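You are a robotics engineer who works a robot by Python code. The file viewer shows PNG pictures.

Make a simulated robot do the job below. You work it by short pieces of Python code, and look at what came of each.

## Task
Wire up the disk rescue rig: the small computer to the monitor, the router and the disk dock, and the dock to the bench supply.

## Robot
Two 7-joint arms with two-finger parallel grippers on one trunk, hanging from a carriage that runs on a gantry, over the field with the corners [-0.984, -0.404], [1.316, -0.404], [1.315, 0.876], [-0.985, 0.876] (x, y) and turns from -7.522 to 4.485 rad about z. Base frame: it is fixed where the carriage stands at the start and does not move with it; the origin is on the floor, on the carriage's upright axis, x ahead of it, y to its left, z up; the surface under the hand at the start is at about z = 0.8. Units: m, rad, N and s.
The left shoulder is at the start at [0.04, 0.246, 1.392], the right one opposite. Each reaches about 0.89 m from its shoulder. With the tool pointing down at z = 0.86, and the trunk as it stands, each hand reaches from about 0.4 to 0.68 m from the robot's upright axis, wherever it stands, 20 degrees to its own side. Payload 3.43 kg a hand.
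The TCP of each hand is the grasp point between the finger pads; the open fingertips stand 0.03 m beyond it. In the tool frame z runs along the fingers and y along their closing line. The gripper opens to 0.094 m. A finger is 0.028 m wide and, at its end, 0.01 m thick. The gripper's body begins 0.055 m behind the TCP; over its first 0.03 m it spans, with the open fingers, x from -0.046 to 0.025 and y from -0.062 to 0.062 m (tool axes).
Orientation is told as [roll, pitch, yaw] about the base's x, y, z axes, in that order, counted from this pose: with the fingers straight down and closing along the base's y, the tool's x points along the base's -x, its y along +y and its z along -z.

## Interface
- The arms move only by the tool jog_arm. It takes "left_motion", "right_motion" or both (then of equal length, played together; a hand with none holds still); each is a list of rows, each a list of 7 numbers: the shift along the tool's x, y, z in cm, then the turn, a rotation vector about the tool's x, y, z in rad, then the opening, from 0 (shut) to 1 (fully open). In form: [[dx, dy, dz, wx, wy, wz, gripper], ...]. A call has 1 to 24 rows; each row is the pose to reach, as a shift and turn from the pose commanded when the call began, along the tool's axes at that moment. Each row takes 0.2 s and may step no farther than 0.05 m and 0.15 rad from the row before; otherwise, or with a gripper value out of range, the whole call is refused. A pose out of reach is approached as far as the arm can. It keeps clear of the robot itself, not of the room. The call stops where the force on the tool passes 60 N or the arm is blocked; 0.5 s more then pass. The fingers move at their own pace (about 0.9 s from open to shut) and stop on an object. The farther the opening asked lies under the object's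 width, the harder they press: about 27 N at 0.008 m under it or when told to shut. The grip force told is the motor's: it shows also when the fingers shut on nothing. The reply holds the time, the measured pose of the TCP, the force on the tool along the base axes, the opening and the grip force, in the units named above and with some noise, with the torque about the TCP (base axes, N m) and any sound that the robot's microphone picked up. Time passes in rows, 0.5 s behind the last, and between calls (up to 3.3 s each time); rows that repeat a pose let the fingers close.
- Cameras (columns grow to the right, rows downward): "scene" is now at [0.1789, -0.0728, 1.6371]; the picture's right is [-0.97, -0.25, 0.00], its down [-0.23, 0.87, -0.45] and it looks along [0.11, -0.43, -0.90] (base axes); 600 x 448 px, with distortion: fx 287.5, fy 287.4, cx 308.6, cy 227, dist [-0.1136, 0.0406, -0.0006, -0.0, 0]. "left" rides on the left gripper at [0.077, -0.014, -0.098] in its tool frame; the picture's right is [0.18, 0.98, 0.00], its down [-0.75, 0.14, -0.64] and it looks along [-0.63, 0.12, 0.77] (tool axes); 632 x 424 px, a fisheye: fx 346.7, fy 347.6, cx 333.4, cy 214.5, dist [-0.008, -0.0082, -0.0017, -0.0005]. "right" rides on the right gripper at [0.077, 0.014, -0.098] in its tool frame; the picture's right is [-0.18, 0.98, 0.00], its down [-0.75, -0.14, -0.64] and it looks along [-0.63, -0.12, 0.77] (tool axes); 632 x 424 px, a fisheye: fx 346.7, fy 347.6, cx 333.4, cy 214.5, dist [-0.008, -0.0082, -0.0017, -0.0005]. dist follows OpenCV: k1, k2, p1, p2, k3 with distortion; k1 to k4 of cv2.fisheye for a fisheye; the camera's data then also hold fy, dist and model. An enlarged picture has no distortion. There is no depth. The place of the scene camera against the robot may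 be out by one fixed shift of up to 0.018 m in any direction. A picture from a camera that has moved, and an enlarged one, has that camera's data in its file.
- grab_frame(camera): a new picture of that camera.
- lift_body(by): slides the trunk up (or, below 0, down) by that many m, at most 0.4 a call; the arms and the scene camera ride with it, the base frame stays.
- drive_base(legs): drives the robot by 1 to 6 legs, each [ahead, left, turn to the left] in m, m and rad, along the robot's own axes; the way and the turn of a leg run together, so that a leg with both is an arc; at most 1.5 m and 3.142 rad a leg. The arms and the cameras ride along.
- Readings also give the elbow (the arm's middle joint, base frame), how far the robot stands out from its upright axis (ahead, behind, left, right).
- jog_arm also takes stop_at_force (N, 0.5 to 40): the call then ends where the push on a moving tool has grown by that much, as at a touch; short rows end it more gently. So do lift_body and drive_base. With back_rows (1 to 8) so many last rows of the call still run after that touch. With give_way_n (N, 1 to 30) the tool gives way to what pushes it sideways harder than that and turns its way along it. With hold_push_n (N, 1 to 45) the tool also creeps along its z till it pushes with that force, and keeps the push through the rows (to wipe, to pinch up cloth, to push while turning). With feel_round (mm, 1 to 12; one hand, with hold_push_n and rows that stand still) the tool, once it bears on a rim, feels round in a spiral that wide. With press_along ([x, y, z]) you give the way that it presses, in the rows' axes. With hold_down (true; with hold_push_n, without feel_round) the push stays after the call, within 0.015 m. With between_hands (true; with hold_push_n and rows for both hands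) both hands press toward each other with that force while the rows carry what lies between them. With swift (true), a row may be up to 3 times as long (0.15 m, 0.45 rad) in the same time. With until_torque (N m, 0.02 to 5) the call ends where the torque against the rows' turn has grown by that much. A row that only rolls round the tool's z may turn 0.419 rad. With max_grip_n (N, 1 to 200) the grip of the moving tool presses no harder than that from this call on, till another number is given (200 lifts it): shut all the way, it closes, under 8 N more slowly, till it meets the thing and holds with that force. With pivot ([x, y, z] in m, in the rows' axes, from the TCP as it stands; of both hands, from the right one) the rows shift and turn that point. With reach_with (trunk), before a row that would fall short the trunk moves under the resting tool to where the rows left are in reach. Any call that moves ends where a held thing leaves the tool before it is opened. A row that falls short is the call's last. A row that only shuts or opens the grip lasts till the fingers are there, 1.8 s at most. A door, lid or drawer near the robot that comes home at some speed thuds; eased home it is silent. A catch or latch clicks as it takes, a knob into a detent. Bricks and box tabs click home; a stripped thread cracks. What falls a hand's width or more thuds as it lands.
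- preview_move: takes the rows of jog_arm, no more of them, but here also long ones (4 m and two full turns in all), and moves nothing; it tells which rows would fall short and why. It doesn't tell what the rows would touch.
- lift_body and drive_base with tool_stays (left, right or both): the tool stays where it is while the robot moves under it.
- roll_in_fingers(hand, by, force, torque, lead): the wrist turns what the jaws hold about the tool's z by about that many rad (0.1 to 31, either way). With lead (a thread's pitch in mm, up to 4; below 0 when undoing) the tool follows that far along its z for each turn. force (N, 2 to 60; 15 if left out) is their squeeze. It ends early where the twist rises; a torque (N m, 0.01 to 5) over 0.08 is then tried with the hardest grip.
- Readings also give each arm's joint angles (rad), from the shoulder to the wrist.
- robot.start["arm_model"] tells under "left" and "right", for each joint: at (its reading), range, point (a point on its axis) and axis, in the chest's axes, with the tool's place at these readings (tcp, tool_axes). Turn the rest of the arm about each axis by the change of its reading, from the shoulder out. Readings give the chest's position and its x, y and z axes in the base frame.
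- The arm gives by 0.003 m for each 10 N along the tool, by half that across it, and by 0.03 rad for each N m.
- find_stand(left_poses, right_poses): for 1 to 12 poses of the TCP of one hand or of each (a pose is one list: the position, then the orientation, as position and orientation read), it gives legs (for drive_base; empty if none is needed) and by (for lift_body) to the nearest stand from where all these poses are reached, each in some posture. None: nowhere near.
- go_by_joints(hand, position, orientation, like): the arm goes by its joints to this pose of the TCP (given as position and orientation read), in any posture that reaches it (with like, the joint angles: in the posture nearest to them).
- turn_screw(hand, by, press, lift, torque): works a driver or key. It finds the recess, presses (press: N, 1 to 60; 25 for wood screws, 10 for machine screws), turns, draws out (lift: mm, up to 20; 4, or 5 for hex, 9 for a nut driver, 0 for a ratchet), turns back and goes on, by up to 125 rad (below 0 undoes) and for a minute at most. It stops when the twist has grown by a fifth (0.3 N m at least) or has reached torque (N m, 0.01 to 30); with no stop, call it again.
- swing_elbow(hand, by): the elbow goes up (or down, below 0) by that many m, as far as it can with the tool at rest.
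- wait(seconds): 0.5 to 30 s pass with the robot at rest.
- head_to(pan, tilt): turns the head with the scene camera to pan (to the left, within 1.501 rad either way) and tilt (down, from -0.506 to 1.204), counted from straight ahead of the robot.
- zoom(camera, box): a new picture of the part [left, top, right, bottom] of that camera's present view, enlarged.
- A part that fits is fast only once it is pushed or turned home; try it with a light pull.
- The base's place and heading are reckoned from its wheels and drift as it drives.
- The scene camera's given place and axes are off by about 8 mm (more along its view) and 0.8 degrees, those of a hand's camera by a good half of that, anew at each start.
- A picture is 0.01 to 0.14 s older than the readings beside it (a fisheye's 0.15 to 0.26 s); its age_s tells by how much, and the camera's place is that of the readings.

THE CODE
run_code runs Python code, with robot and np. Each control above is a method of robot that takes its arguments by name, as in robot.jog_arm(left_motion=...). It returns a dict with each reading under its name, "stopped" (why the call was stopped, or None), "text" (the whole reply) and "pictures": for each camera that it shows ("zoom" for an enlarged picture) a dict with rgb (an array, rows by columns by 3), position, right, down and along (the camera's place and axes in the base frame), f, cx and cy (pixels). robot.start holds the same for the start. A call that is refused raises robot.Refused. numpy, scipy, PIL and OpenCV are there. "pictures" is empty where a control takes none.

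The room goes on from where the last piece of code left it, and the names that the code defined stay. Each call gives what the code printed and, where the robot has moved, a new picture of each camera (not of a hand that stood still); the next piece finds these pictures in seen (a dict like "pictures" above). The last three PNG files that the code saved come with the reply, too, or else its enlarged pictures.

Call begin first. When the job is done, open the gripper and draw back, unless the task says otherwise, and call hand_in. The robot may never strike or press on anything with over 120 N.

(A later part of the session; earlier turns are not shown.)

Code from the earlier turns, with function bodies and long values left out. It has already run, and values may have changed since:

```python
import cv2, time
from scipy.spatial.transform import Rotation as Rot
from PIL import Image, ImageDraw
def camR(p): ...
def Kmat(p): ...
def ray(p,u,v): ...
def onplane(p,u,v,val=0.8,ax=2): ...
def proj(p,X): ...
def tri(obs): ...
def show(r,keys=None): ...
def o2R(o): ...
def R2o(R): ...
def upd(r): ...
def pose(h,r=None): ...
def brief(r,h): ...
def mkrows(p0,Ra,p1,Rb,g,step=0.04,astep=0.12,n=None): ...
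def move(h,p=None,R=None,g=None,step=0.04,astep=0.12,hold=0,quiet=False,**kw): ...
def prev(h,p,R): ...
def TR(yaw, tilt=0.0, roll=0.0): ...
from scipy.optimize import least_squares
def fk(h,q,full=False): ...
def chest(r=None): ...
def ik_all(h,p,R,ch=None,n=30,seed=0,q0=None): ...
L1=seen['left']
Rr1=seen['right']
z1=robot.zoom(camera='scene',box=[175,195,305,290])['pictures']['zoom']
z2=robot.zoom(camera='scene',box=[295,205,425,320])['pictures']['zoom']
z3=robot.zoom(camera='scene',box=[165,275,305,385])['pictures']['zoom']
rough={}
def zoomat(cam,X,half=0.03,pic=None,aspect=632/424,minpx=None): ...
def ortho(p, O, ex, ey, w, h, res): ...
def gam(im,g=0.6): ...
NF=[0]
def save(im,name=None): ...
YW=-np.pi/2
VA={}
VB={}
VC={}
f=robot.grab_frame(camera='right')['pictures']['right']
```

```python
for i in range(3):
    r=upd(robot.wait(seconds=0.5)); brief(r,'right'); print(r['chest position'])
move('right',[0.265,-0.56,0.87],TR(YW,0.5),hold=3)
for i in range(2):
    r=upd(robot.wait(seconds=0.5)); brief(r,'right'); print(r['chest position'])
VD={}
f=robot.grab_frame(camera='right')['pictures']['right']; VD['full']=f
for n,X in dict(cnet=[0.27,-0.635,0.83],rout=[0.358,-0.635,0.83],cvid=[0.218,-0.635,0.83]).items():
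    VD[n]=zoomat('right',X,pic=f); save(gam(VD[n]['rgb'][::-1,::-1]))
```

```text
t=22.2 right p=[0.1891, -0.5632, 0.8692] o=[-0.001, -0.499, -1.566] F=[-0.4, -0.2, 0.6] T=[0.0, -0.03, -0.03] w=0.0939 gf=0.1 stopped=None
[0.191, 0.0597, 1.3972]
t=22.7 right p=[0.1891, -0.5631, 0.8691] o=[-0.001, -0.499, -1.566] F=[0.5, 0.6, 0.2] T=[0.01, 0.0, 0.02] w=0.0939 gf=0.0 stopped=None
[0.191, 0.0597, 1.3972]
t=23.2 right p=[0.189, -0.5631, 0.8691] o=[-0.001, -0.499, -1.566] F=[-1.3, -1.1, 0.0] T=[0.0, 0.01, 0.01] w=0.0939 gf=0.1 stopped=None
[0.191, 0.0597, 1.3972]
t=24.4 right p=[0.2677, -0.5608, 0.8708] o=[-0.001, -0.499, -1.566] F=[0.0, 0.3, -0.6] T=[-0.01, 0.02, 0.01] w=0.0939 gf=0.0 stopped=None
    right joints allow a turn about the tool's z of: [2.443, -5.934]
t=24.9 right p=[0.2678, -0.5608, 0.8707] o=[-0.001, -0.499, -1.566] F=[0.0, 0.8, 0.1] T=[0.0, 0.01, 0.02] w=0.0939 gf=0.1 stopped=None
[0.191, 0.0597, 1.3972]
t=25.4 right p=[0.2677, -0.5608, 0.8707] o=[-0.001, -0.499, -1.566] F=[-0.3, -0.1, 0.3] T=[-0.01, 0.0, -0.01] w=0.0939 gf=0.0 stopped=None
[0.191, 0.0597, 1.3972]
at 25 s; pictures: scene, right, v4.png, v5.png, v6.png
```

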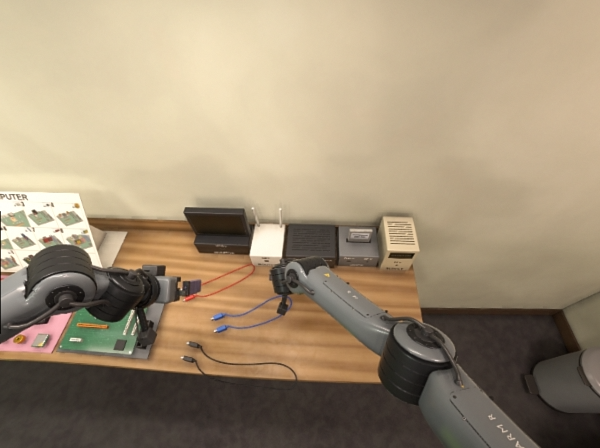

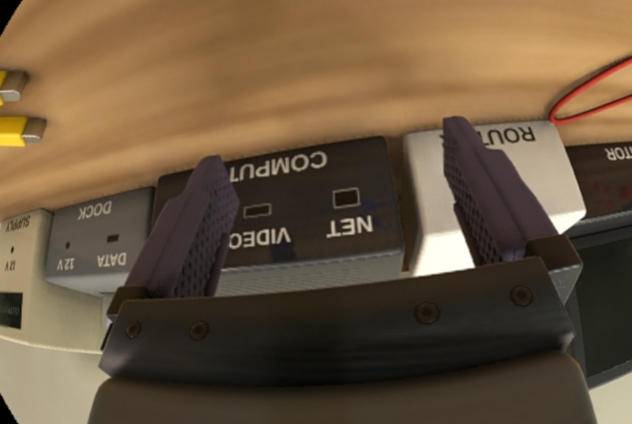

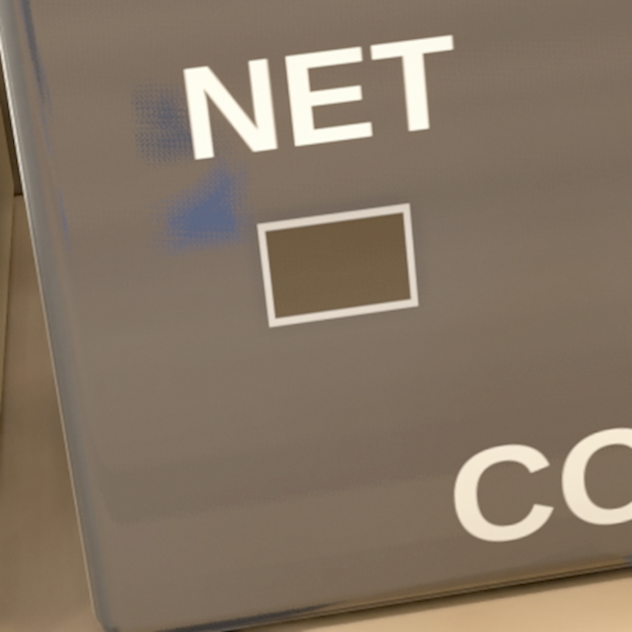

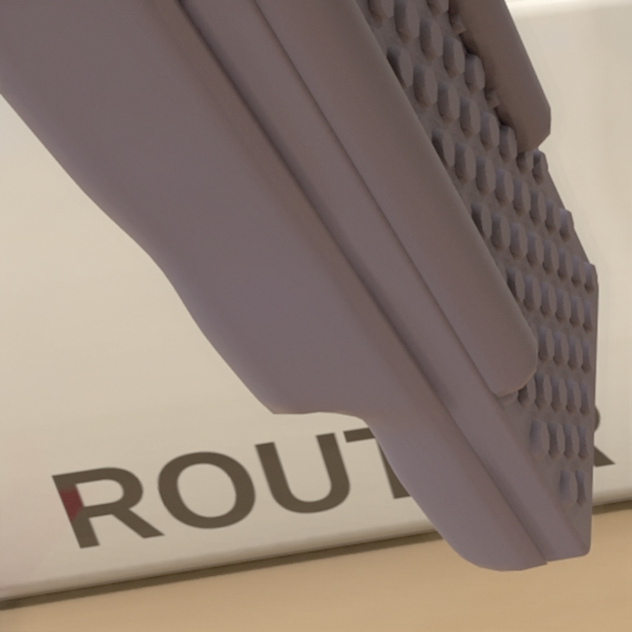

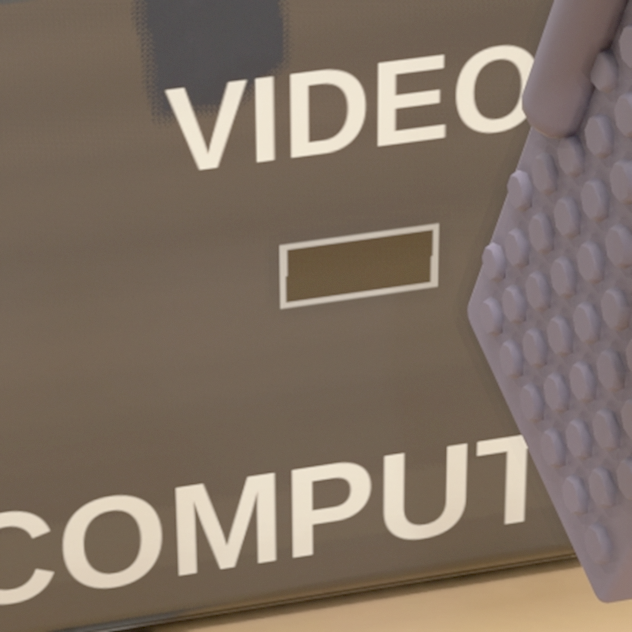

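```python
for n,z,a,b in [('y1',z2,(286,363),(238,333)),('y2',z2,(263,403),(212,373)),('b1',z3,(274,153),(217,173)),('b2',z3,(286,199),(228,221)),('k1',z3,(175,285),(116,270)),('k2',z3,(152,343),(91,328)),('r2',z3,(161,83),(106,101))]:
    A=onplane(z,*a,0.806);B=onplane(z,*b,0.806);print(n,A,B,np.linalg.norm(B-A),np.arctan2(*(B-A)[1::-1]))
move('right',[0.2,-0.53,0.90],TR(YW,0.4))
move('right',[0.10,-0.52,0.875],TR(-0.55,0.2),hold=1)
f=robot.grab_frame(camera='right')['pictures']['right']; VY=dict(full=f)
VY['y1']=zoomat('right',[0.0869,-0.533,0.806],pic=f); VY['y2']=zoomat('right',[0.1075,-0.497,0.806],pic=f)
```

```text
y1 [ 0.068  -0.5254  0.806 ] [ 0.1062 -0.5494  0.806 ] 0.04515416777048872 -0.5604539327870717
y2 [ 0.088  -0.4914  0.806 ] [ 0.1282 -0.5142  0.806 ] 0.046170969675024015 -0.5162912809476922
b1 [ 0.4689 -0.4593  0.806 ] [ 0.5101 -0.4416  0.806 ] 0.04488016763654136 0.4062755544196757
b2 [ 0.4518 -0.4243  0.806 ] [ 0.4926 -0.4058  0.806 ] 0.04478970257220309 0.42448602512933425
k1 [ 0.5207 -0.3585  0.806 ] [ 0.5675 -0.3668  0.806 ] 0.047532463304331876 -0.17623738817910373
k2 [ 0.5265 -0.319   0.806 ] [ 0.5735 -0.3267  0.806 ] 0.04757184574803181 -0.16326233774082632
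r2 [ 0.5746 -0.5126  0.806 ] [ 0.6152 -0.4953  0.806 ] 0.04407992100991371 0.40288360570872006
t=26.2 right p=[0.1969, -0.5299, 0.9011] o=[0.005, -0.402, -1.576] F=[0.3, -0.4, -0.2] T=[0.02, -0.01, 0.01] w=0.0939 gf=0.1 stopped=None
    right joints allow a turn about the tool's z of: [2.793, -6.109]
t=28.5 right p=[0.1017, -0.5174, 0.8754] o=[0.003, -0.195, -0.548] F=[0.1, -0.3, 0.3] T=[0.02, 0.01, 0.01] w=0.0939 gf=0.0 stopped=None
    right joints allow a turn about the tool's z of: [4.189, -4.712]
at 29 s; pictures: scene, right, 045_zoom.png, 046_zoom.png
```

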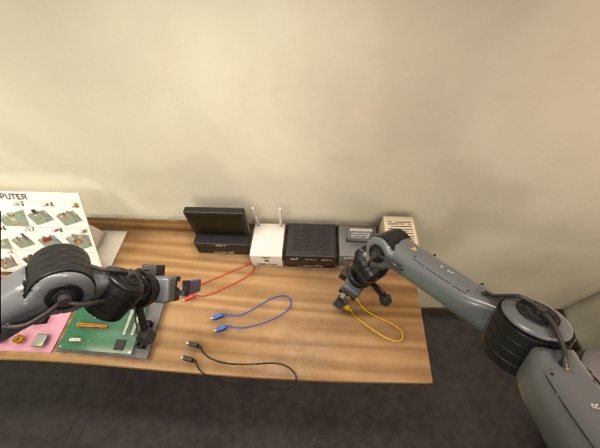

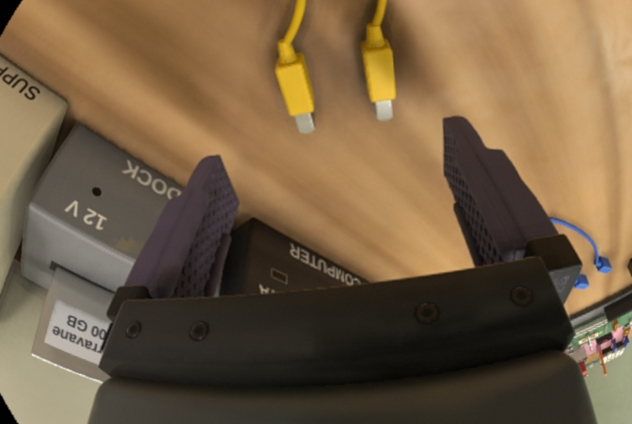

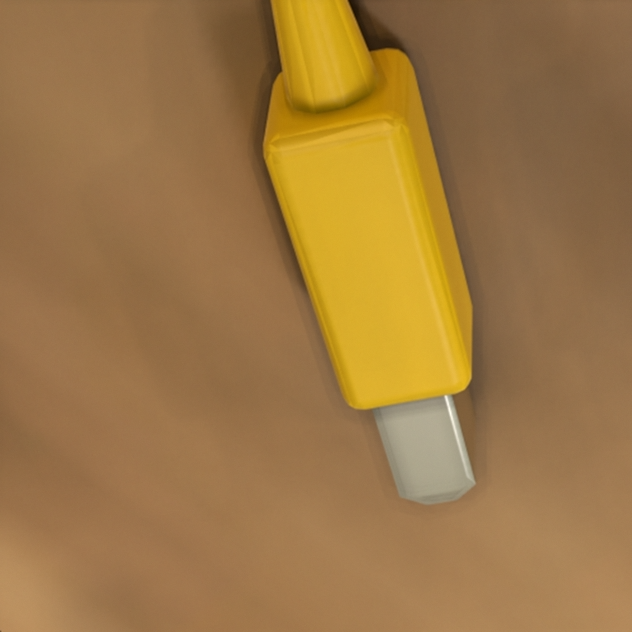

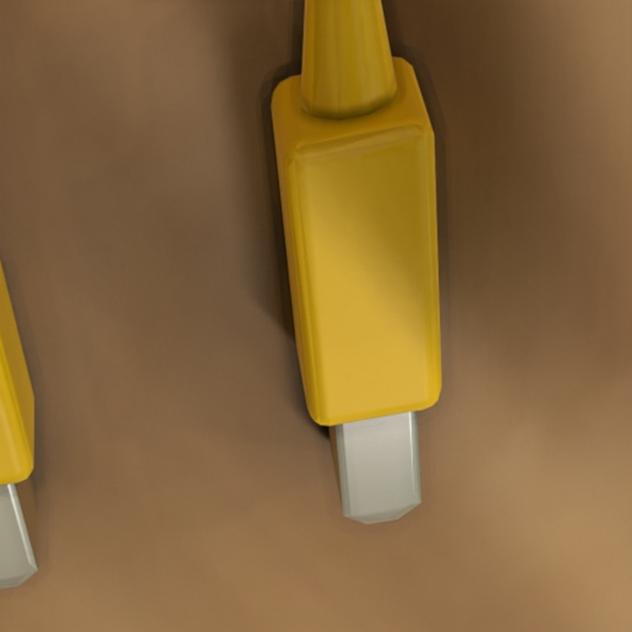

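```python
move('right',[0.13,-0.47,0.875],TR(-1.0,0.2),hold=1)
f=robot.grab_frame(camera='right')['pictures']['right']; VY2=dict(full=f)
VY2['y1']=zoomat('right',[0.0869,-0.533,0.806],pic=f); VY2['y2']=zoomat('right',[0.1075,-0.497,0.806],pic=f)
move('right',[0.05,-0.45,0.98],TR(YW,0.4))
move('right',[-0.12,-0.42,1.0],TR(YW,0.5))
for p,R in [([0.26,-0.54,0.86],TR(-np.pi,0.6)),([0.26,-0.52,0.86],TR(-2.8,0.6)),([0.62,-0.40,0.87],TR(-np.pi,0.5)),([0.52,-0.42,0.87],TR(0.2,0.2))]:
    prev('left',p,R)
```

```text
t=29.8 right p=[0.131, -0.4718, 0.8722] o=[-0.004, -0.197, -1.005] F=[0.4, -0.7, -0.1] T=[-0.01, 0.01, 0.0] w=0.0939 gf=0.1 stopped=None
    right joints allow a turn about the tool's z of: [3.491, -5.411]
t=31.3 right p=[0.049, -0.4499, 0.9794] o=[0.006, -0.401, -1.569] F=[0.4, -0.3, -0.1] T=[0.0, 0.01, 0.02] w=0.0939 gf=0.0 stopped=None
    right joints allow a turn about the tool's z of: [0.698, -5.934]
t=32.9 right p=[-0.124, -0.4204, 1.004] o=[-0.002, -0.504, -1.576] F=[-0.1, 0.7, 0.1] T=[0.0, 0.02, -0.02] w=0.0939 gf=0.0 stopped=None
    right joints allow a turn about the tool's z of: [0.873, -5.236]
every row is in reach
every row is in reach
every row is in reach
left hand would fall short: row 4, 5, 6, 7, 8 (row 4: joint 5, 7 at its end (1 is at the shoulder); short by 0.011 m and 0.122 rad; another posture of the arm reaches the last pose; with reach_with the robot looks for a place from which the rows are in reach)
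at 33 s; pictures: scene, right, 050_zoom.png, 051_zoom.png
```

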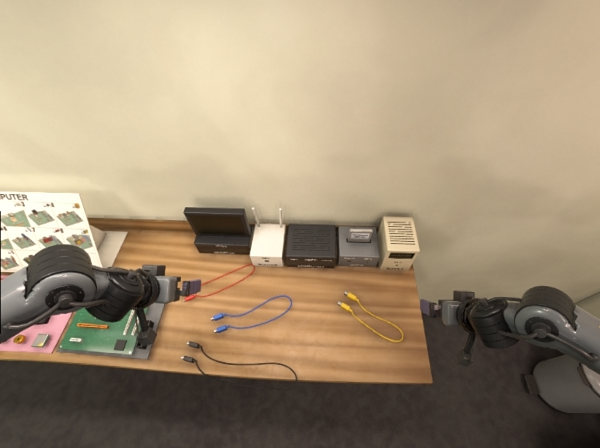

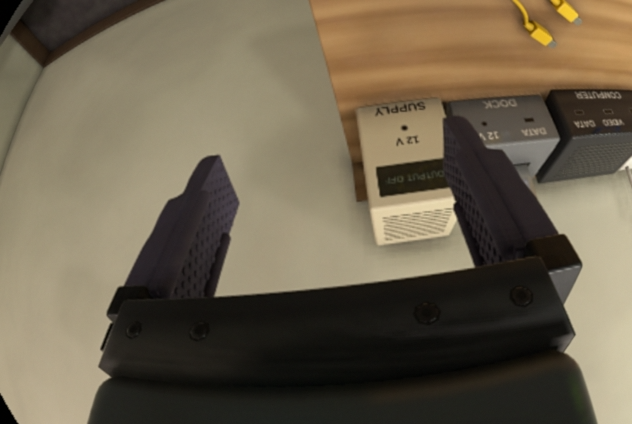

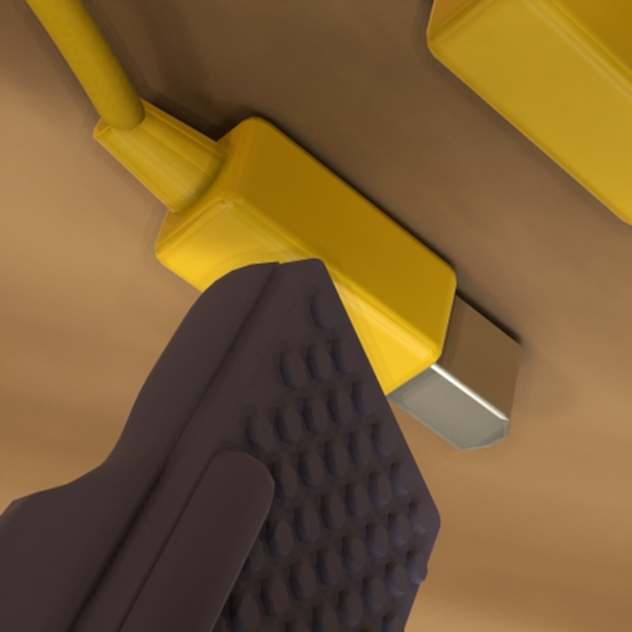

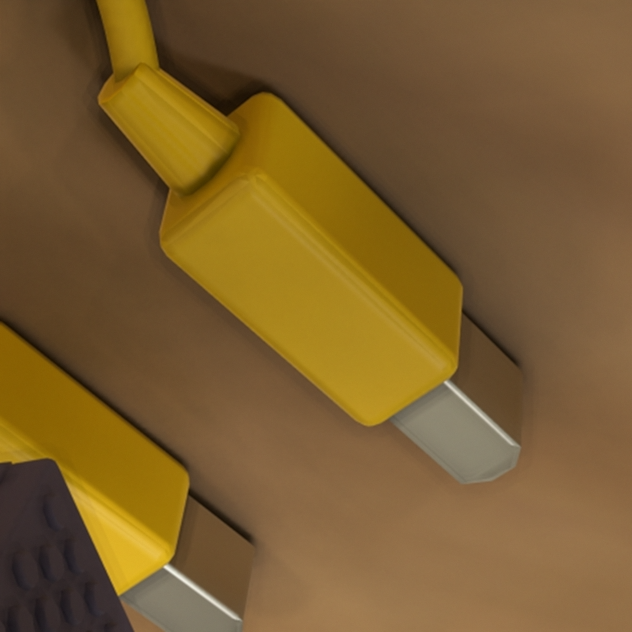

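```python
a,b=VY['y2'],VY2['y2']
pts={}
for n,pa,pb in [('rearL',(292,158),(164,243)),('rearR',(428,130),(254,174)),('frontL',(318,424),(370,424)),('frontR',(437,402),(452,372)),('tipL',(343,516),(459,481)),('tipR',(421,503),(519,448)),('rearRbot',(408,60),(270,95))]:
    X,e=tri([(a,*pa),(b,*pb)]);pts[n]=X;print(n,X,e)
d=lambda m,n:np.linalg.norm(pts[m]-pts[n])
print(d('rearL','rearR'),d('frontL','frontR'),d('rearL','frontL'),d('tipL','tipR'),d('rearR','rearRbot'))
move('left',[0.60,-0.42,0.98],TR(-2.4,0.5))
move('left',[0.60,-0.40,0.89],TR(-np.pi,0.45),hold=1)
f=robot.grab_frame(camera='left')['pictures']['left']; VF=dict(full=f)
for n,X in dict(b1=[0.50,-0.445,0.81],b2=[0.485,-0.41,0.81],k1=[0.555,-0.363,0.81],k2=[0.56,-0.323,0.81]).items():
    VF[n]=zoomat('left',X,pic=f)
for n in ('b1','b2','k1'): save(gam(VF[n]['rgb'][::-1,::-1],0.7))
```

```text
rearL [ 0.0899 -0.4859  0.8144] [array([-0.1,  7.6]), array([-3.6, -6. ])]
rearR [ 0.0959 -0.4761  0.8146] [array([-0.3,  8.6]), array([-4., -7.])]
frontL [ 0.1122 -0.4997  0.8141] [array([0.1, 7.6]), array([-3.3, -6.4])]
frontR [ 0.1176 -0.4897  0.8153] [array([-0.1,  9.3]), array([-4.1, -8.1])]
tipL [ 0.1227 -0.5043  0.8136] [array([0.1, 6.1]), array([-2.6, -5.4])]
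tipR [ 0.1268 -0.4976  0.814 ] [array([0. , 7.8]), array([-3.3, -6.9])]
rearRbot [ 0.0957 -0.4758  0.8021] [array([-0.4, 11.4]), array([-5.4, -9.3])]
0.011498447017804518 0.011461231268246216 0.026206203187985836 0.00794909239042614 0.012487184850788468
t=34.7 left p=[0.6008, -0.4195, 0.9812] o=[-0.008, -0.506, -2.392] F=[0.3, 0.9, -0.1] T=[0.04, 0.0, 0.01] w=0.094 gf=0.0 stopped=None
    left joints allow a turn about the tool's z of: [4.189, -2.094]
t=36.8 left p=[0.6013, -0.3976, 0.8914] o=[0.001, -0.447, -3.144] F=[0.8, 0.6, -0.1] T=[0.01, 0.02, -0.02] w=0.094 gf=0.1 stopped=None
    left joints allow a turn about the tool's z of: [3.665, -3.142]
at 37 s; pictures: scene, left, v7.png, v8.png, v9.png
```

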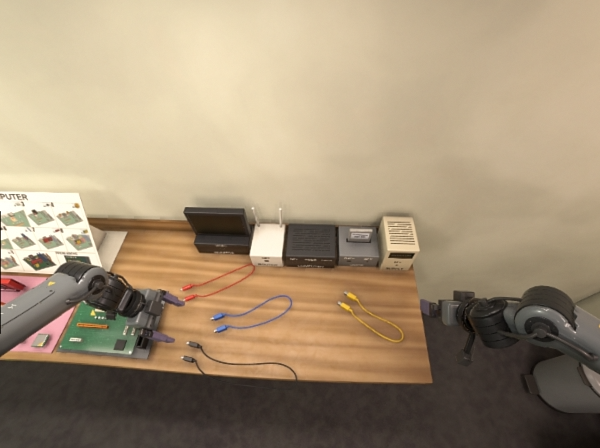

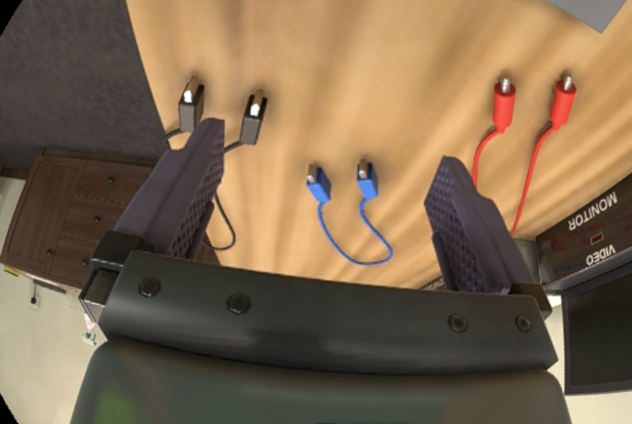

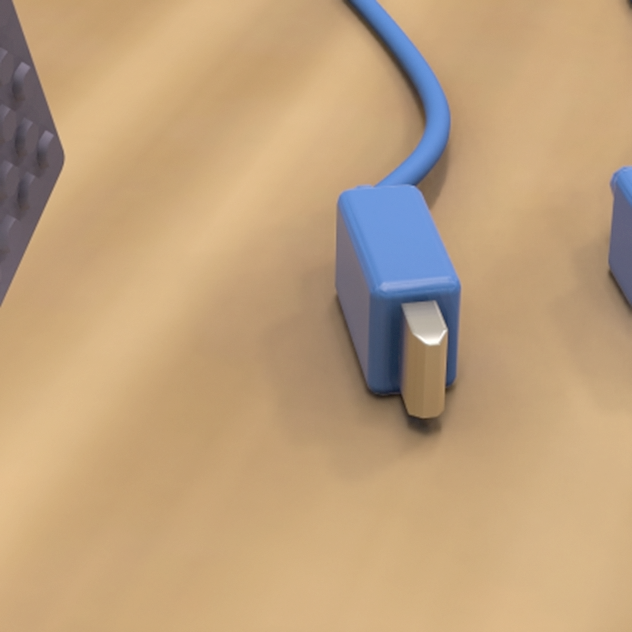

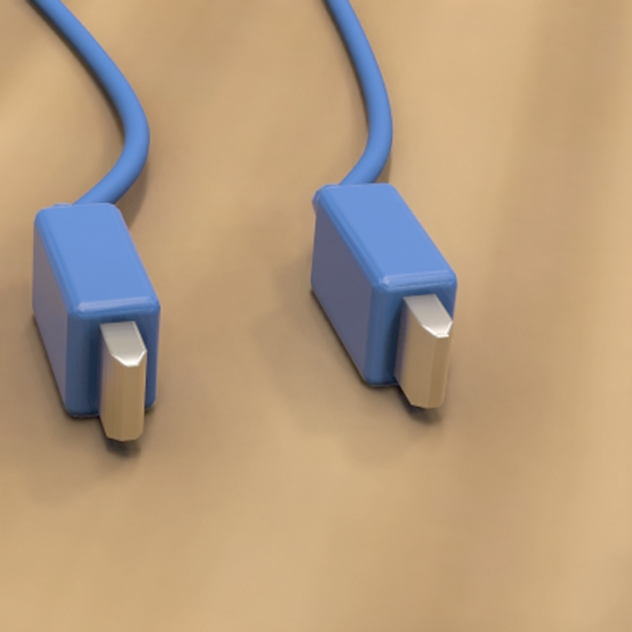

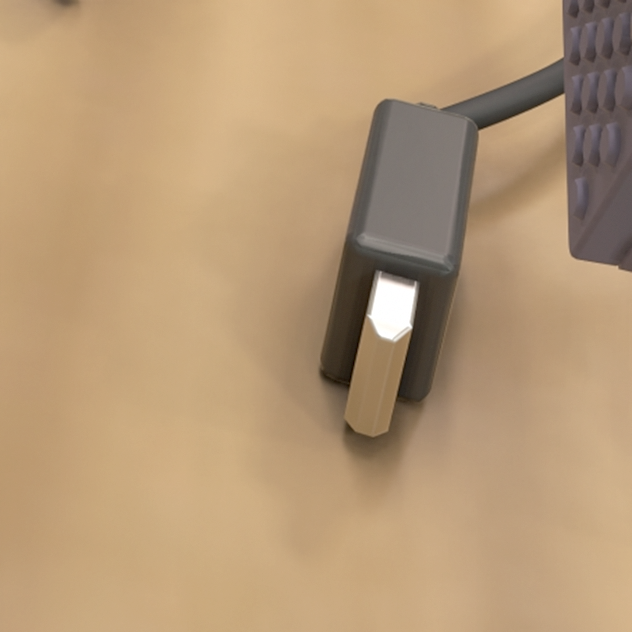

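```python
move('left',[0.60,-0.40,1.0],TR(-2.6,0.45),quiet=True)
def blob(z,X,rad=110,area=(600,30000)):
    g=cv2.GaussianBlur(cv2.cvtColor(z['rgb'],cv2.COLOR_RGB2GRAY),(0,0),1.5).astype(float)
    u,v=proj(z,X)[0]; best=None
    bg=cv2.medianBlur(g.astype(np.uint8),201).astype(float)
    m=(g<0.68*bg).astype(np.uint8)
    n,lab,st,ce=cv2.connectedComponentsWithStats(m)
    for i in range(1,n):
        A=st[i,4]; 
        if not area[0]<A<area[1]: continue
        cs,_=cv2.findContours((lab==i).astype(np.uint8),cv2.RETR_EXTERNAL,cv2.CHAIN_APPROX_NONE)
        sol=A/max(1,cv2.contourArea(cv2.convexHull(cs[0])))
        d=np.hypot(ce[i,0]-u,ce[i,1]-v)
        if sol>0.93 and d<rad and (best is None or d<best[0]): best=(d,ce[i],A)
    return best
print(blob(VA['d12'],[0.036,-0.64,0.83]),blob(VB['d12'],[0.036,-0.64,0.83]))
HP=dict(s12=np.array([-0.062,-0.642,0.832]),d12=np.array([0.036,-0.642,0.832]))
CAL={'right':[],'left':[]}
views=[([-0.06,-0.55,0.90],TR(YW,0.5)),([-0.05,-0.57,0.87],TR(YW,0.2)),([-0.04,-0.55,0.92],TR(YW,0.05)),([-0.06,-0.56,0.87],TR(YW+0.5,0.4)),([-0.02,-0.55,0.87],TR(YW+0.6,0.5)),
 ([0.03,-0.57,0.86],TR(YW,0.55)),([0.035,-0.58,0.87],TR(YW,0.15)),([0.05,-0.56,0.88],TR(YW-0.5,0.35)),([-0.02,-0.56,0.88],TR(YW-0.5,0.35)),([0.03,-0.55,0.89],TR(YW,0.3,0.35)),([-0.04,-0.55,0.89],TR(YW,0.3,-0.35)),([0.0,-0.47,0.92],TR(YW,0.25))]
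ths=[]
for p,R in views:
    move('right',p,R,hold=1,quiet=True)
    f=robot.grab_frame(camera='right')['pictures']['right']
    for n,X in HP.items():
        u,v=proj(f,X)[0]
        if not(40<u<592 and 30<v<280): continue
        z=zoomat('right',X,pic=f); b=blob(z,X)
        im=z['rgb'].copy()
        if b: CAL['right'].append((n,z,b[1])); cv2.drawMarker(im,tuple(int(round(x)) for x in b[1]),(255,0,0),cv2.MARKER_CROSS,40,3)
        ths.append(cv2.resize(im,(180,180),interpolation=cv2.INTER_AREA))
def sheet(ths,nc=6):
    ths=list(ths)
    while len(ths)%nc: ths.append(np.zeros_like(ths[0]))
    return np.vstack([np.hstack(ths[i:i+nc]) for i in range(0,len(ths),nc)])
save(sheet(ths)); print(len(CAL['right']))
```

```text
(np.float64(66.73318147980065), array([284.9741, 388.0511]), np.int32(2858)) (np.float64(88.73624781255842), array([252.5348, 367.8835]), np.int32(2541))
15
at 55 s; pictures: scene, right, left, v10.png
```

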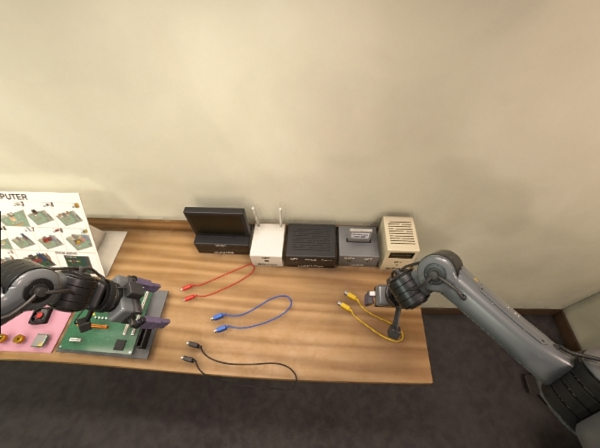

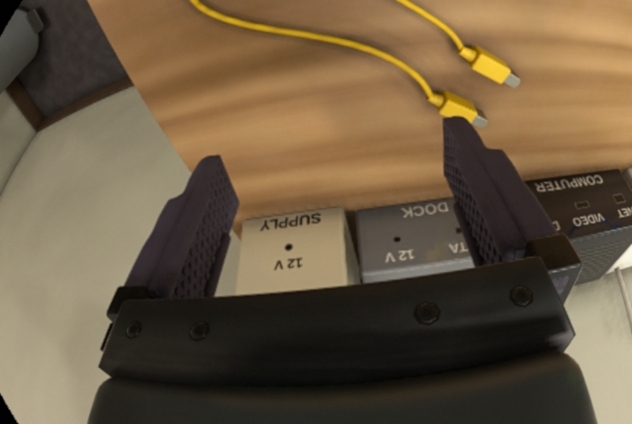

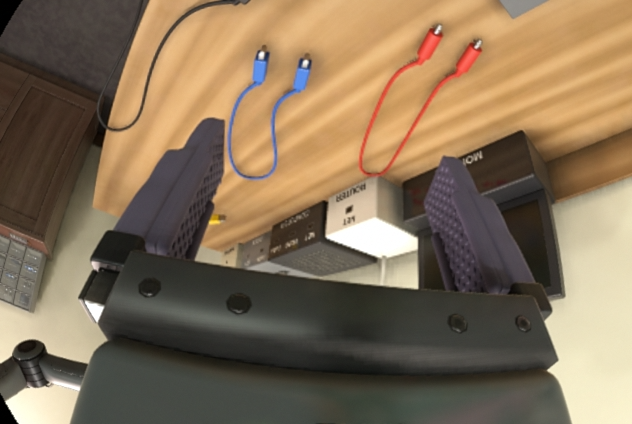

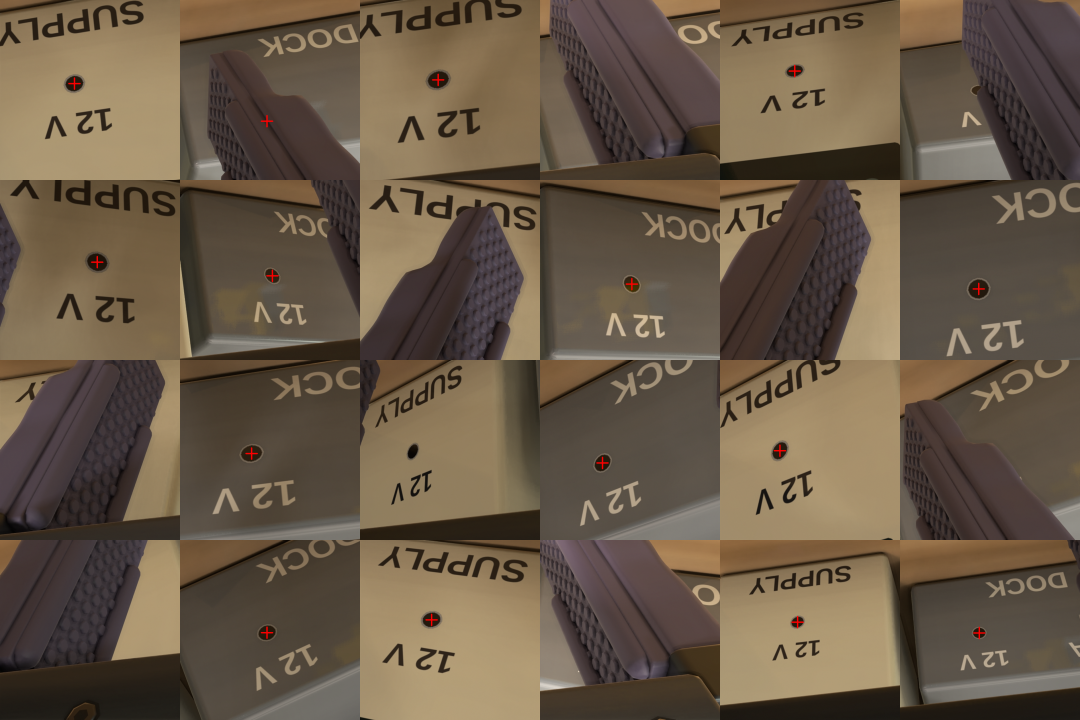

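```python
DEL={'right':np.zeros(6),'left':np.zeros(6)}
def corr(p,cam,d=None):
    d=DEL[cam] if d is None else d
    C=camR(p); U,_,Vt=np.linalg.svd(C); C=U@Vt
    C2=C@Rot.from_rotvec(d[3:]).as_matrix()
    q=dict(p); q['position']=np.array(p['position'])+C@d[:3]; q['right'],q['down'],q['along']=C2.T; return q
obs=[o for i,o in enumerate(CAL['right']) if i!=1]
obs+=[('d12',VA['d12'],np.array([284.97,388.05])),('d12',VB['d12'],np.array([252.5,367.9]))]
def calib(cam,obs,P0,pr=(0.005,0.01)):
    names=list(P0)
    def res(x):
        out=[]
        for n,z,uv in obs:
            X=x[6+3*names.index(n):][:3]; q=corr(z,cam,x[:6])
            out+=list((proj(q,X)[0]-uv)/z['f']*np.linalg.norm(X-q['position'])/0.0003)
        return np.r_[out,x[:3]/pr[0],x[3:6]/pr[1]]
    s=least_squares(res,np.r_[np.zeros(6),np.concatenate([P0[n] for n in names])],x_scale=0.001)
    cov=np.linalg.inv(s.jac.T@s.jac)
    print('delta',s.x[:6],'sd',np.sqrt(np.diag(cov)))
    print('res mm',(s.fun[:-6]*0.3).round(2))
    return s.x[:6],{n:s.x[6+3*i:9+3*i] for i,n in enumerate(names)}
DEL['right'],PP=calib('right',obs,HP); print(PP)
a,b=corr(VY['y2'],'right'),corr(VY2['y2'],'right')
for n,pa,pb in [('rearL',(292,158),(164,243)),('rearR',(428,130),(254,174)),('frontL',(318,424),(370,424)),('frontR',(437,402),(452,372)),('tipL',(343,516),(459,481)),('tipR',(421,503),(519,448)),('rearRbot',(408,60),(270,95))]:
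    X,e=tri([(a,*pa),(b,*pb)]);pts[n]=X;print(n,X,e)
```

```text
delta [ 0.0003  0.0008  0.0006 -0.0068  0.0108 -0.0052] sd [0.0006 0.0007 0.0007 0.0021 0.0021 0.0027 0.0005 0.0004 0.0007 0.0005 0.0003 0.0006]
res mm [ 1.94  0.51 -1.03 -0.88  0.27  0.02 -0.89  0.75  0.41  0.81  0.36 -1.25 -0.66 -0.59  0.36 -0.69  0.85  0.04 -0.24 -0.66 -0.99  0.33 -0.18 -0.04
 -0.26  0.03 -0.34 -0.49 -0.24  0.13  0.62  1.91]
{'s12': array([-0.062 , -0.6263,  0.8406]), 'd12': array([ 0.0338, -0.6314,  0.8435])}
rearL [ 0.0921 -0.4862  0.8165] [array([ 0.1, 14.4]), array([ -6.8, -11.5])]
rearR [ 0.0979 -0.4764  0.8168] [array([-0.4, 15.4]), array([ -7.2, -12.7])]
frontL [ 0.1143 -0.4996  0.8164] [array([ 0.3, 12.7]), array([ -5.6, -11. ])]
frontR [ 0.1195 -0.4896  0.8177] [array([ 0.1, 14.4]), array([ -6.4, -12.9])]
tipL [ 0.1248 -0.504   0.816 ] [array([ 0.3, 10.7]), array([-4.5, -9.6])]
tipR [ 0.1288 -0.4972  0.8164] [array([ 0.2, 12.3]), array([ -5.3, -11.3])]
rearRbot [ 0.0977 -0.4761  0.8045] [array([-0.4, 18.1]), array([ -8.6, -14.9])]
at 55 s; pictures: none, as the robot has not moved
```

```python
def meas(cam,X):
    f=robot.grab_frame(camera=cam)['pictures'][cam]; z=zoomat(cam,X,pic=f); b=blob(z,X)
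    q=corr(z,cam); return onplane(q,*b[1],val=X[1],ax=1),z,b[1]
X=PP['d12']; base=np.array([0.034,-0.56,0.87]); R=TR(YW,0.3)
for off in [(0,0,0.03),(0.03,0,0),(-0.03,0,0),(0,0.03,0),(0,0,-0.015),(0,-0.02,0)]:
    move('right',base+off,R,quiet=True); r=move('right',base,R,quiet=True)
    a,_,_=meas('right',X); r1=upd(robot.wait(seconds=1.0)); b,_,_=meas('right',X); r2=upd(robot.wait(seconds=1.0)); c,z,uv=meas('right',X)
    print(off,r['right_position'],r2['right_position'],r2['right_orientation'],(a-X)*1000,(b-X)*1000,(c-X)*1000,r2['chest position'])
```

```text
(0, 0, 0.03) [0.0336, -0.5605, 0.8695] [0.0338, -0.5605, 0.8697] [0.0, -0.305, -1.577] [ 0.305  0.    -1.389] [0.3172 0.     0.1521] [0.3044 0.     0.1353] [0.1926, 0.06, 1.3965]
(0.03, 0, 0) [0.0358, -0.5578, 0.8697] [0.0332, -0.5583, 0.8689] [0.001, -0.297, -1.568] [ 1.5047  0.     -0.9332] [0.3862 0.     0.2465] [0.4667 0.     0.3424] [0.1926, 0.06, 1.3963]
(-0.03, 0, 0) [0.033, -0.5603, 0.8702] [0.0349, -0.5608, 0.8707] [0.0, -0.296, -1.567] [-2.5022  0.     -0.4845] [-0.6323  0.      0.0221] [-0.5769  0.      0.0836] [0.1926, 0.06, 1.3963]
(0, 0.03, 0) [0.0347, -0.5594, 0.8715] [0.0324, -0.561, 0.8715] [0.0, -0.307, -1.569] [ 0.0882  0.     -2.0812] [0.0916 0.     0.6211] [-0.0056  0.      0.6205] [0.1926, 0.0588, 1.3952]
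(0, 0, -0.015) [0.0357, -0.5602, 0.8705] [0.0358, -0.5606, 0.8706] [0.002, -0.306, -1.576] [-0.0559  0.     -0.8616] [-0.7463  0.      0.5704] [-0.7243  0.      0.5909] [0.1926, 0.0588, 1.3952]
(0, -0.02, 0) [0.0318, -0.5621, 0.8698] [0.0322, -0.5617, 0.8694] [0.001, -0.304, -1.574] [-0.7643  0.      1.0713] [-1.0937  0.     -0.4481] [-1.0944  0.     -0.574 ] [0.1926, 0.0588, 1.3952]
at 75 s; pictures: scene, right, 170_zoom.png, 173_zoom.png, 176_zoom.png
```

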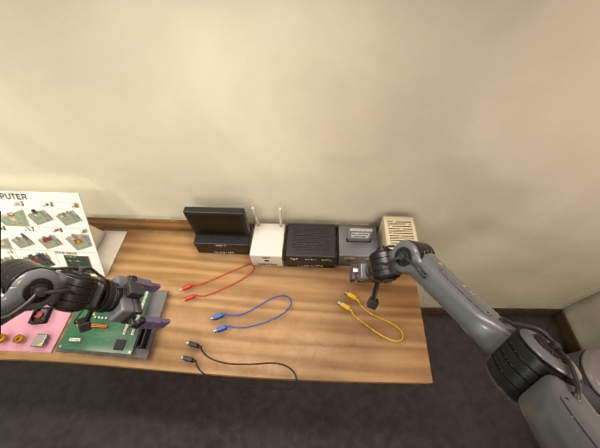

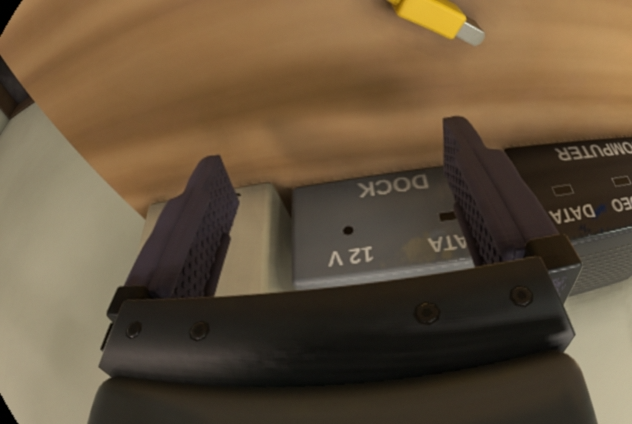

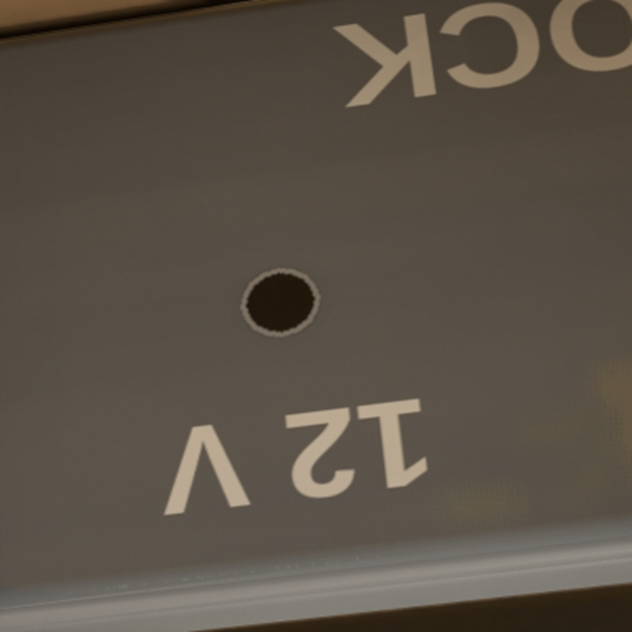

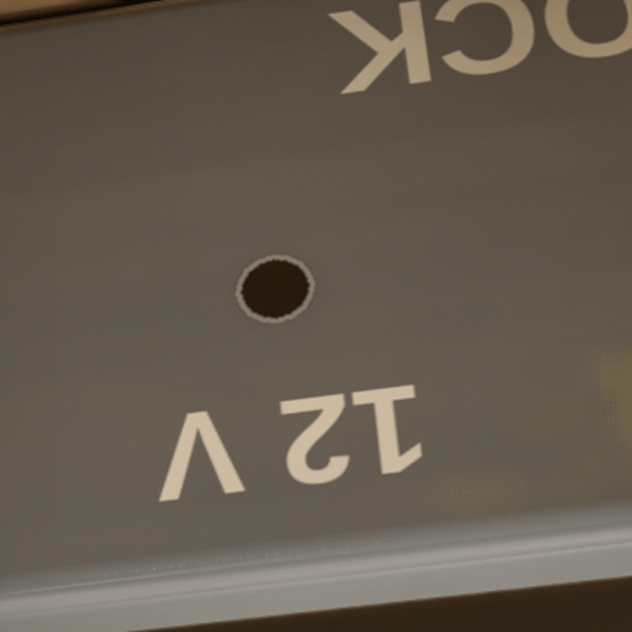

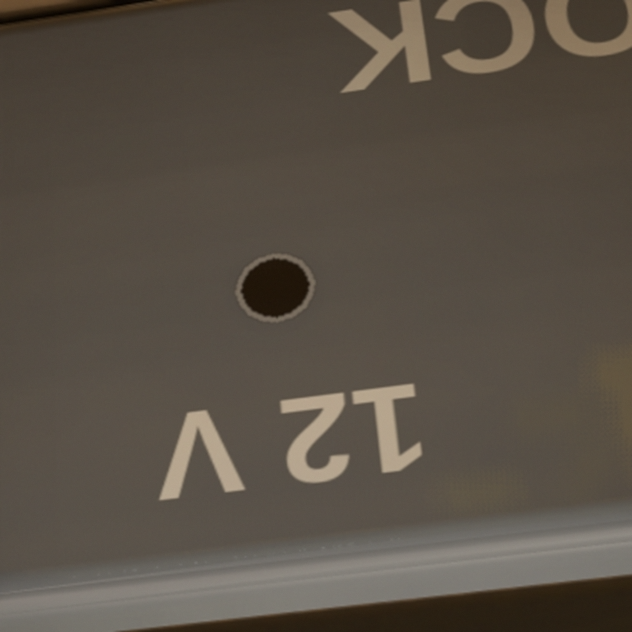

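```python
def settle(s=1.0): return upd(robot.wait(seconds=s))
def go(h,p=None,R=None,g=None,tol=None,it=3,quiet=True,**kw):
    p0,Ra=pose(h); p=p0 if p is None else np.array(p,float); R=Ra if R is None else R
    r=move(h,p,R,g,quiet=True,**kw); st=r['stopped']; r=settle()
    k=0
    while tol and not st and k<it and np.linalg.norm(pose(h)[0]-p)>tol:
        r=move(h,p,R,quiet=True,**kw); st=r['stopped']; r=settle(); k+=1
    if not quiet: brief(r,h)
    return r
t0=time.time()
HP=PP; CAL['right']=[]; ths=[]
views=[([-0.062,-0.55,0.90],TR(YW,0.5)),([-0.055,-0.57,0.87],TR(YW,0.2)),([-0.055,-0.55,0.93],TR(YW,0.05)),([-0.07,-0.56,0.87],TR(YW+0.5,0.4)),([-0.02,-0.55,0.87],TR(YW+0.7,0.5)),
 ([0.03,-0.57,0.86],TR(YW,0.55)),([0.035,-0.585,0.86],TR(YW,0.15)),([0.06,-0.57,0.87],TR(YW-0.6,0.35)),([-0.02,-0.56,0.88],TR(YW-0.6,0.35)),([0.03,-0.56,0.89],TR(YW,0.3,0.45)),([-0.045,-0.56,0.89],TR(YW,0.3,-0.45)),([-0.01,-0.47,0.92],TR(YW,0.25)),
 ([0.034,-0.59,0.90],TR(YW,0.4)),([0.0,-0.57,0.88],TR(YW+0.7,0.1))]
for p,R in views:
    go('right',p,R)
    f=robot.grab_frame(camera='right')['pictures']['right']
    for n,X in HP.items():
        u,v=proj(f,X)[0]
        if not(40<u<592 and 30<v<280): continue
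        z=zoomat('right',X,pic=f); b=blob(corr(z,'right'),X,rad=50)
        im=z['rgb'].copy()
        if b: CAL['right'].append((n,z,b[1])); cv2.drawMarker(im,tuple(int(round(x)) for x in b[1]),(255,0,0),cv2.MARKER_CROSS,40,3)
        ths.append(cv2.resize(im,(150,150),interpolation=cv2.INTER_AREA))
save(sheet(ths,7)); print(len(CAL['right']),time.time()-t0)
DEL['right'],PP=calib('right',CAL['right'],HP); print(PP)
```

```text
21 102.92626643180847
delta [ 0.001   0.0002  0.0021 -0.0046 -0.0047 -0.0032] sd [0.0005 0.0005 0.0003 0.0018 0.0021 0.0016 0.0003 0.0002 0.0004 0.0003 0.0002 0.0005]
res mm [ 0.36  0.07  0.65  0.7  -0.38 -0.04 -0.74 -0.47 -0.24 -0.34  0.05  1.17 -0.73  0.07 -0.02  0.33 -0.16  0.46  0.17  0.1   0.22  0.59 -0.44 -0.61
 -0.55 -0.39 -0.05  0.79 -0.36  0.35 -0.05 -0.01  0.46  0.15  0.23 -1.06  0.71 -1.12  0.04 -0.37  0.88 -0.23]
{'s12': array([-0.0639, -0.6242,  0.8406]), 'd12': array([ 0.0314, -0.6337,  0.8413])}
at 110 s; pictures: scene, right, v11.png
```

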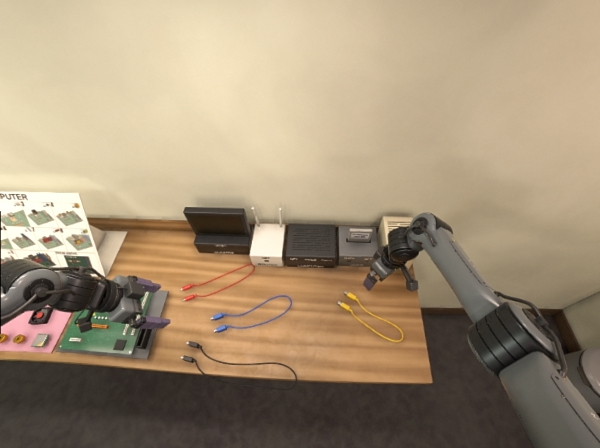

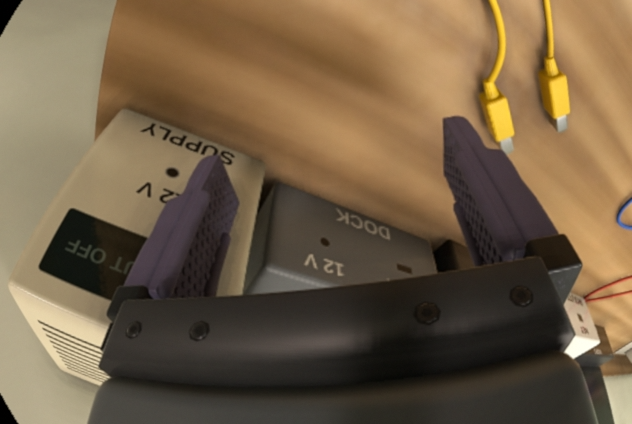

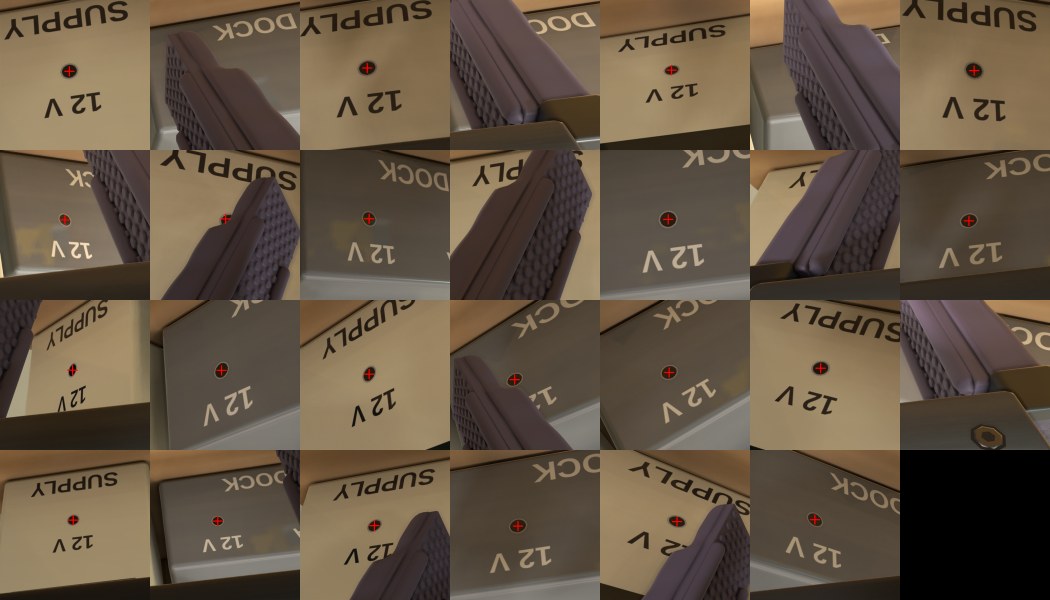

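```python
DEL['right'],PP=calib('right',[o for i,o in enumerate(CAL['right']) if i!=6],HP); print(PP)
go('right',[0.0,-0.50,0.92],TR(YW,0.25))
def grid(im,w,h,res,step=0.005,lab=None):
    im=np.ascontiguousarray(im).copy(); H,W=im.shape[:2]; ov=im.copy()
    for k in range(-int(w/2/step),int(w/2/step)+1):
        x=int(round(W/2+k*step/res)); cv2.line(ov,(x,0),(x,H),(0,255,255) if k else (255,0,0),1)
        cv2.putText(im,f'{k*step*1000:.0f}',(x+2,12),cv2.FONT_HERSHEY_SIMPLEX,0.35,(0,255,0),1);cv2.putText(ov,f'{k*step*1000:.0f}',(x+2,12),cv2.FONT_HERSHEY_SIMPLEX,0.35,(0,255,0),1)
    for k in range(-int(h/2/step),int(h/2/step)+1):
        y=int(round(H/2-k*step/res)); cv2.line(ov,(0,y),(W,y),(0,255,255) if k else (255,0,0),1)
        cv2.putText(im,f'{k*step*1000:.0f}',(2,y-2),cv2.FONT_HERSHEY_SIMPLEX,0.35,(0,255,0),1);cv2.putText(ov,f'{k*step*1000:.0f}',(2,y-2),cv2.FONT_HERSHEY_SIMPLEX,0.35,(0,255,0),1)
    return cv2.addWeighted(im,0.7,ov,0.3,0)
p,R=pose('right')
f=robot.grab_frame(camera='right')['pictures']['right']
ims=[]
for sgn in (-1,1):
    O=p+R@np.array([0,sgn*0.047,0.0])
    z=corr(zoomat('right',O,half=0.05,pic=f),'right')
    ims.append(grid(gam(ortho(z,O,R[:,0],-R[:,2],0.06,0.09,0.00015)),0.06,0.09,0.00015))
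save(np.hstack(ims))
```

```text
delta [ 0.0012  0.0004  0.0022 -0.0044 -0.0049 -0.0031] sd [0.0005 0.0006 0.0003 0.0018 0.0021 0.0017 0.0003 0.0002 0.0004 0.0003 0.0003 0.0005]
res mm [ 0.38  0.05  0.67  0.68 -0.36 -0.06 -0.74 -0.46 -0.5  -0.35  0.02  1.18 -0.09  0.3  -0.21  0.5   0.15  0.09  0.31  0.56 -0.42 -0.66 -0.52 -0.41
 -0.1   0.83 -0.39  0.37 -0.02  0.02  0.38  0.2   0.21 -1.08  0.66 -1.08 -0.02 -0.35  0.64 -0.18]
{'s12': array([-0.0637, -0.6243,  0.8407]), 'd12': array([ 0.0314, -0.634 ,  0.8413])}
at 112 s; pictures: scene, right, v12.png
```

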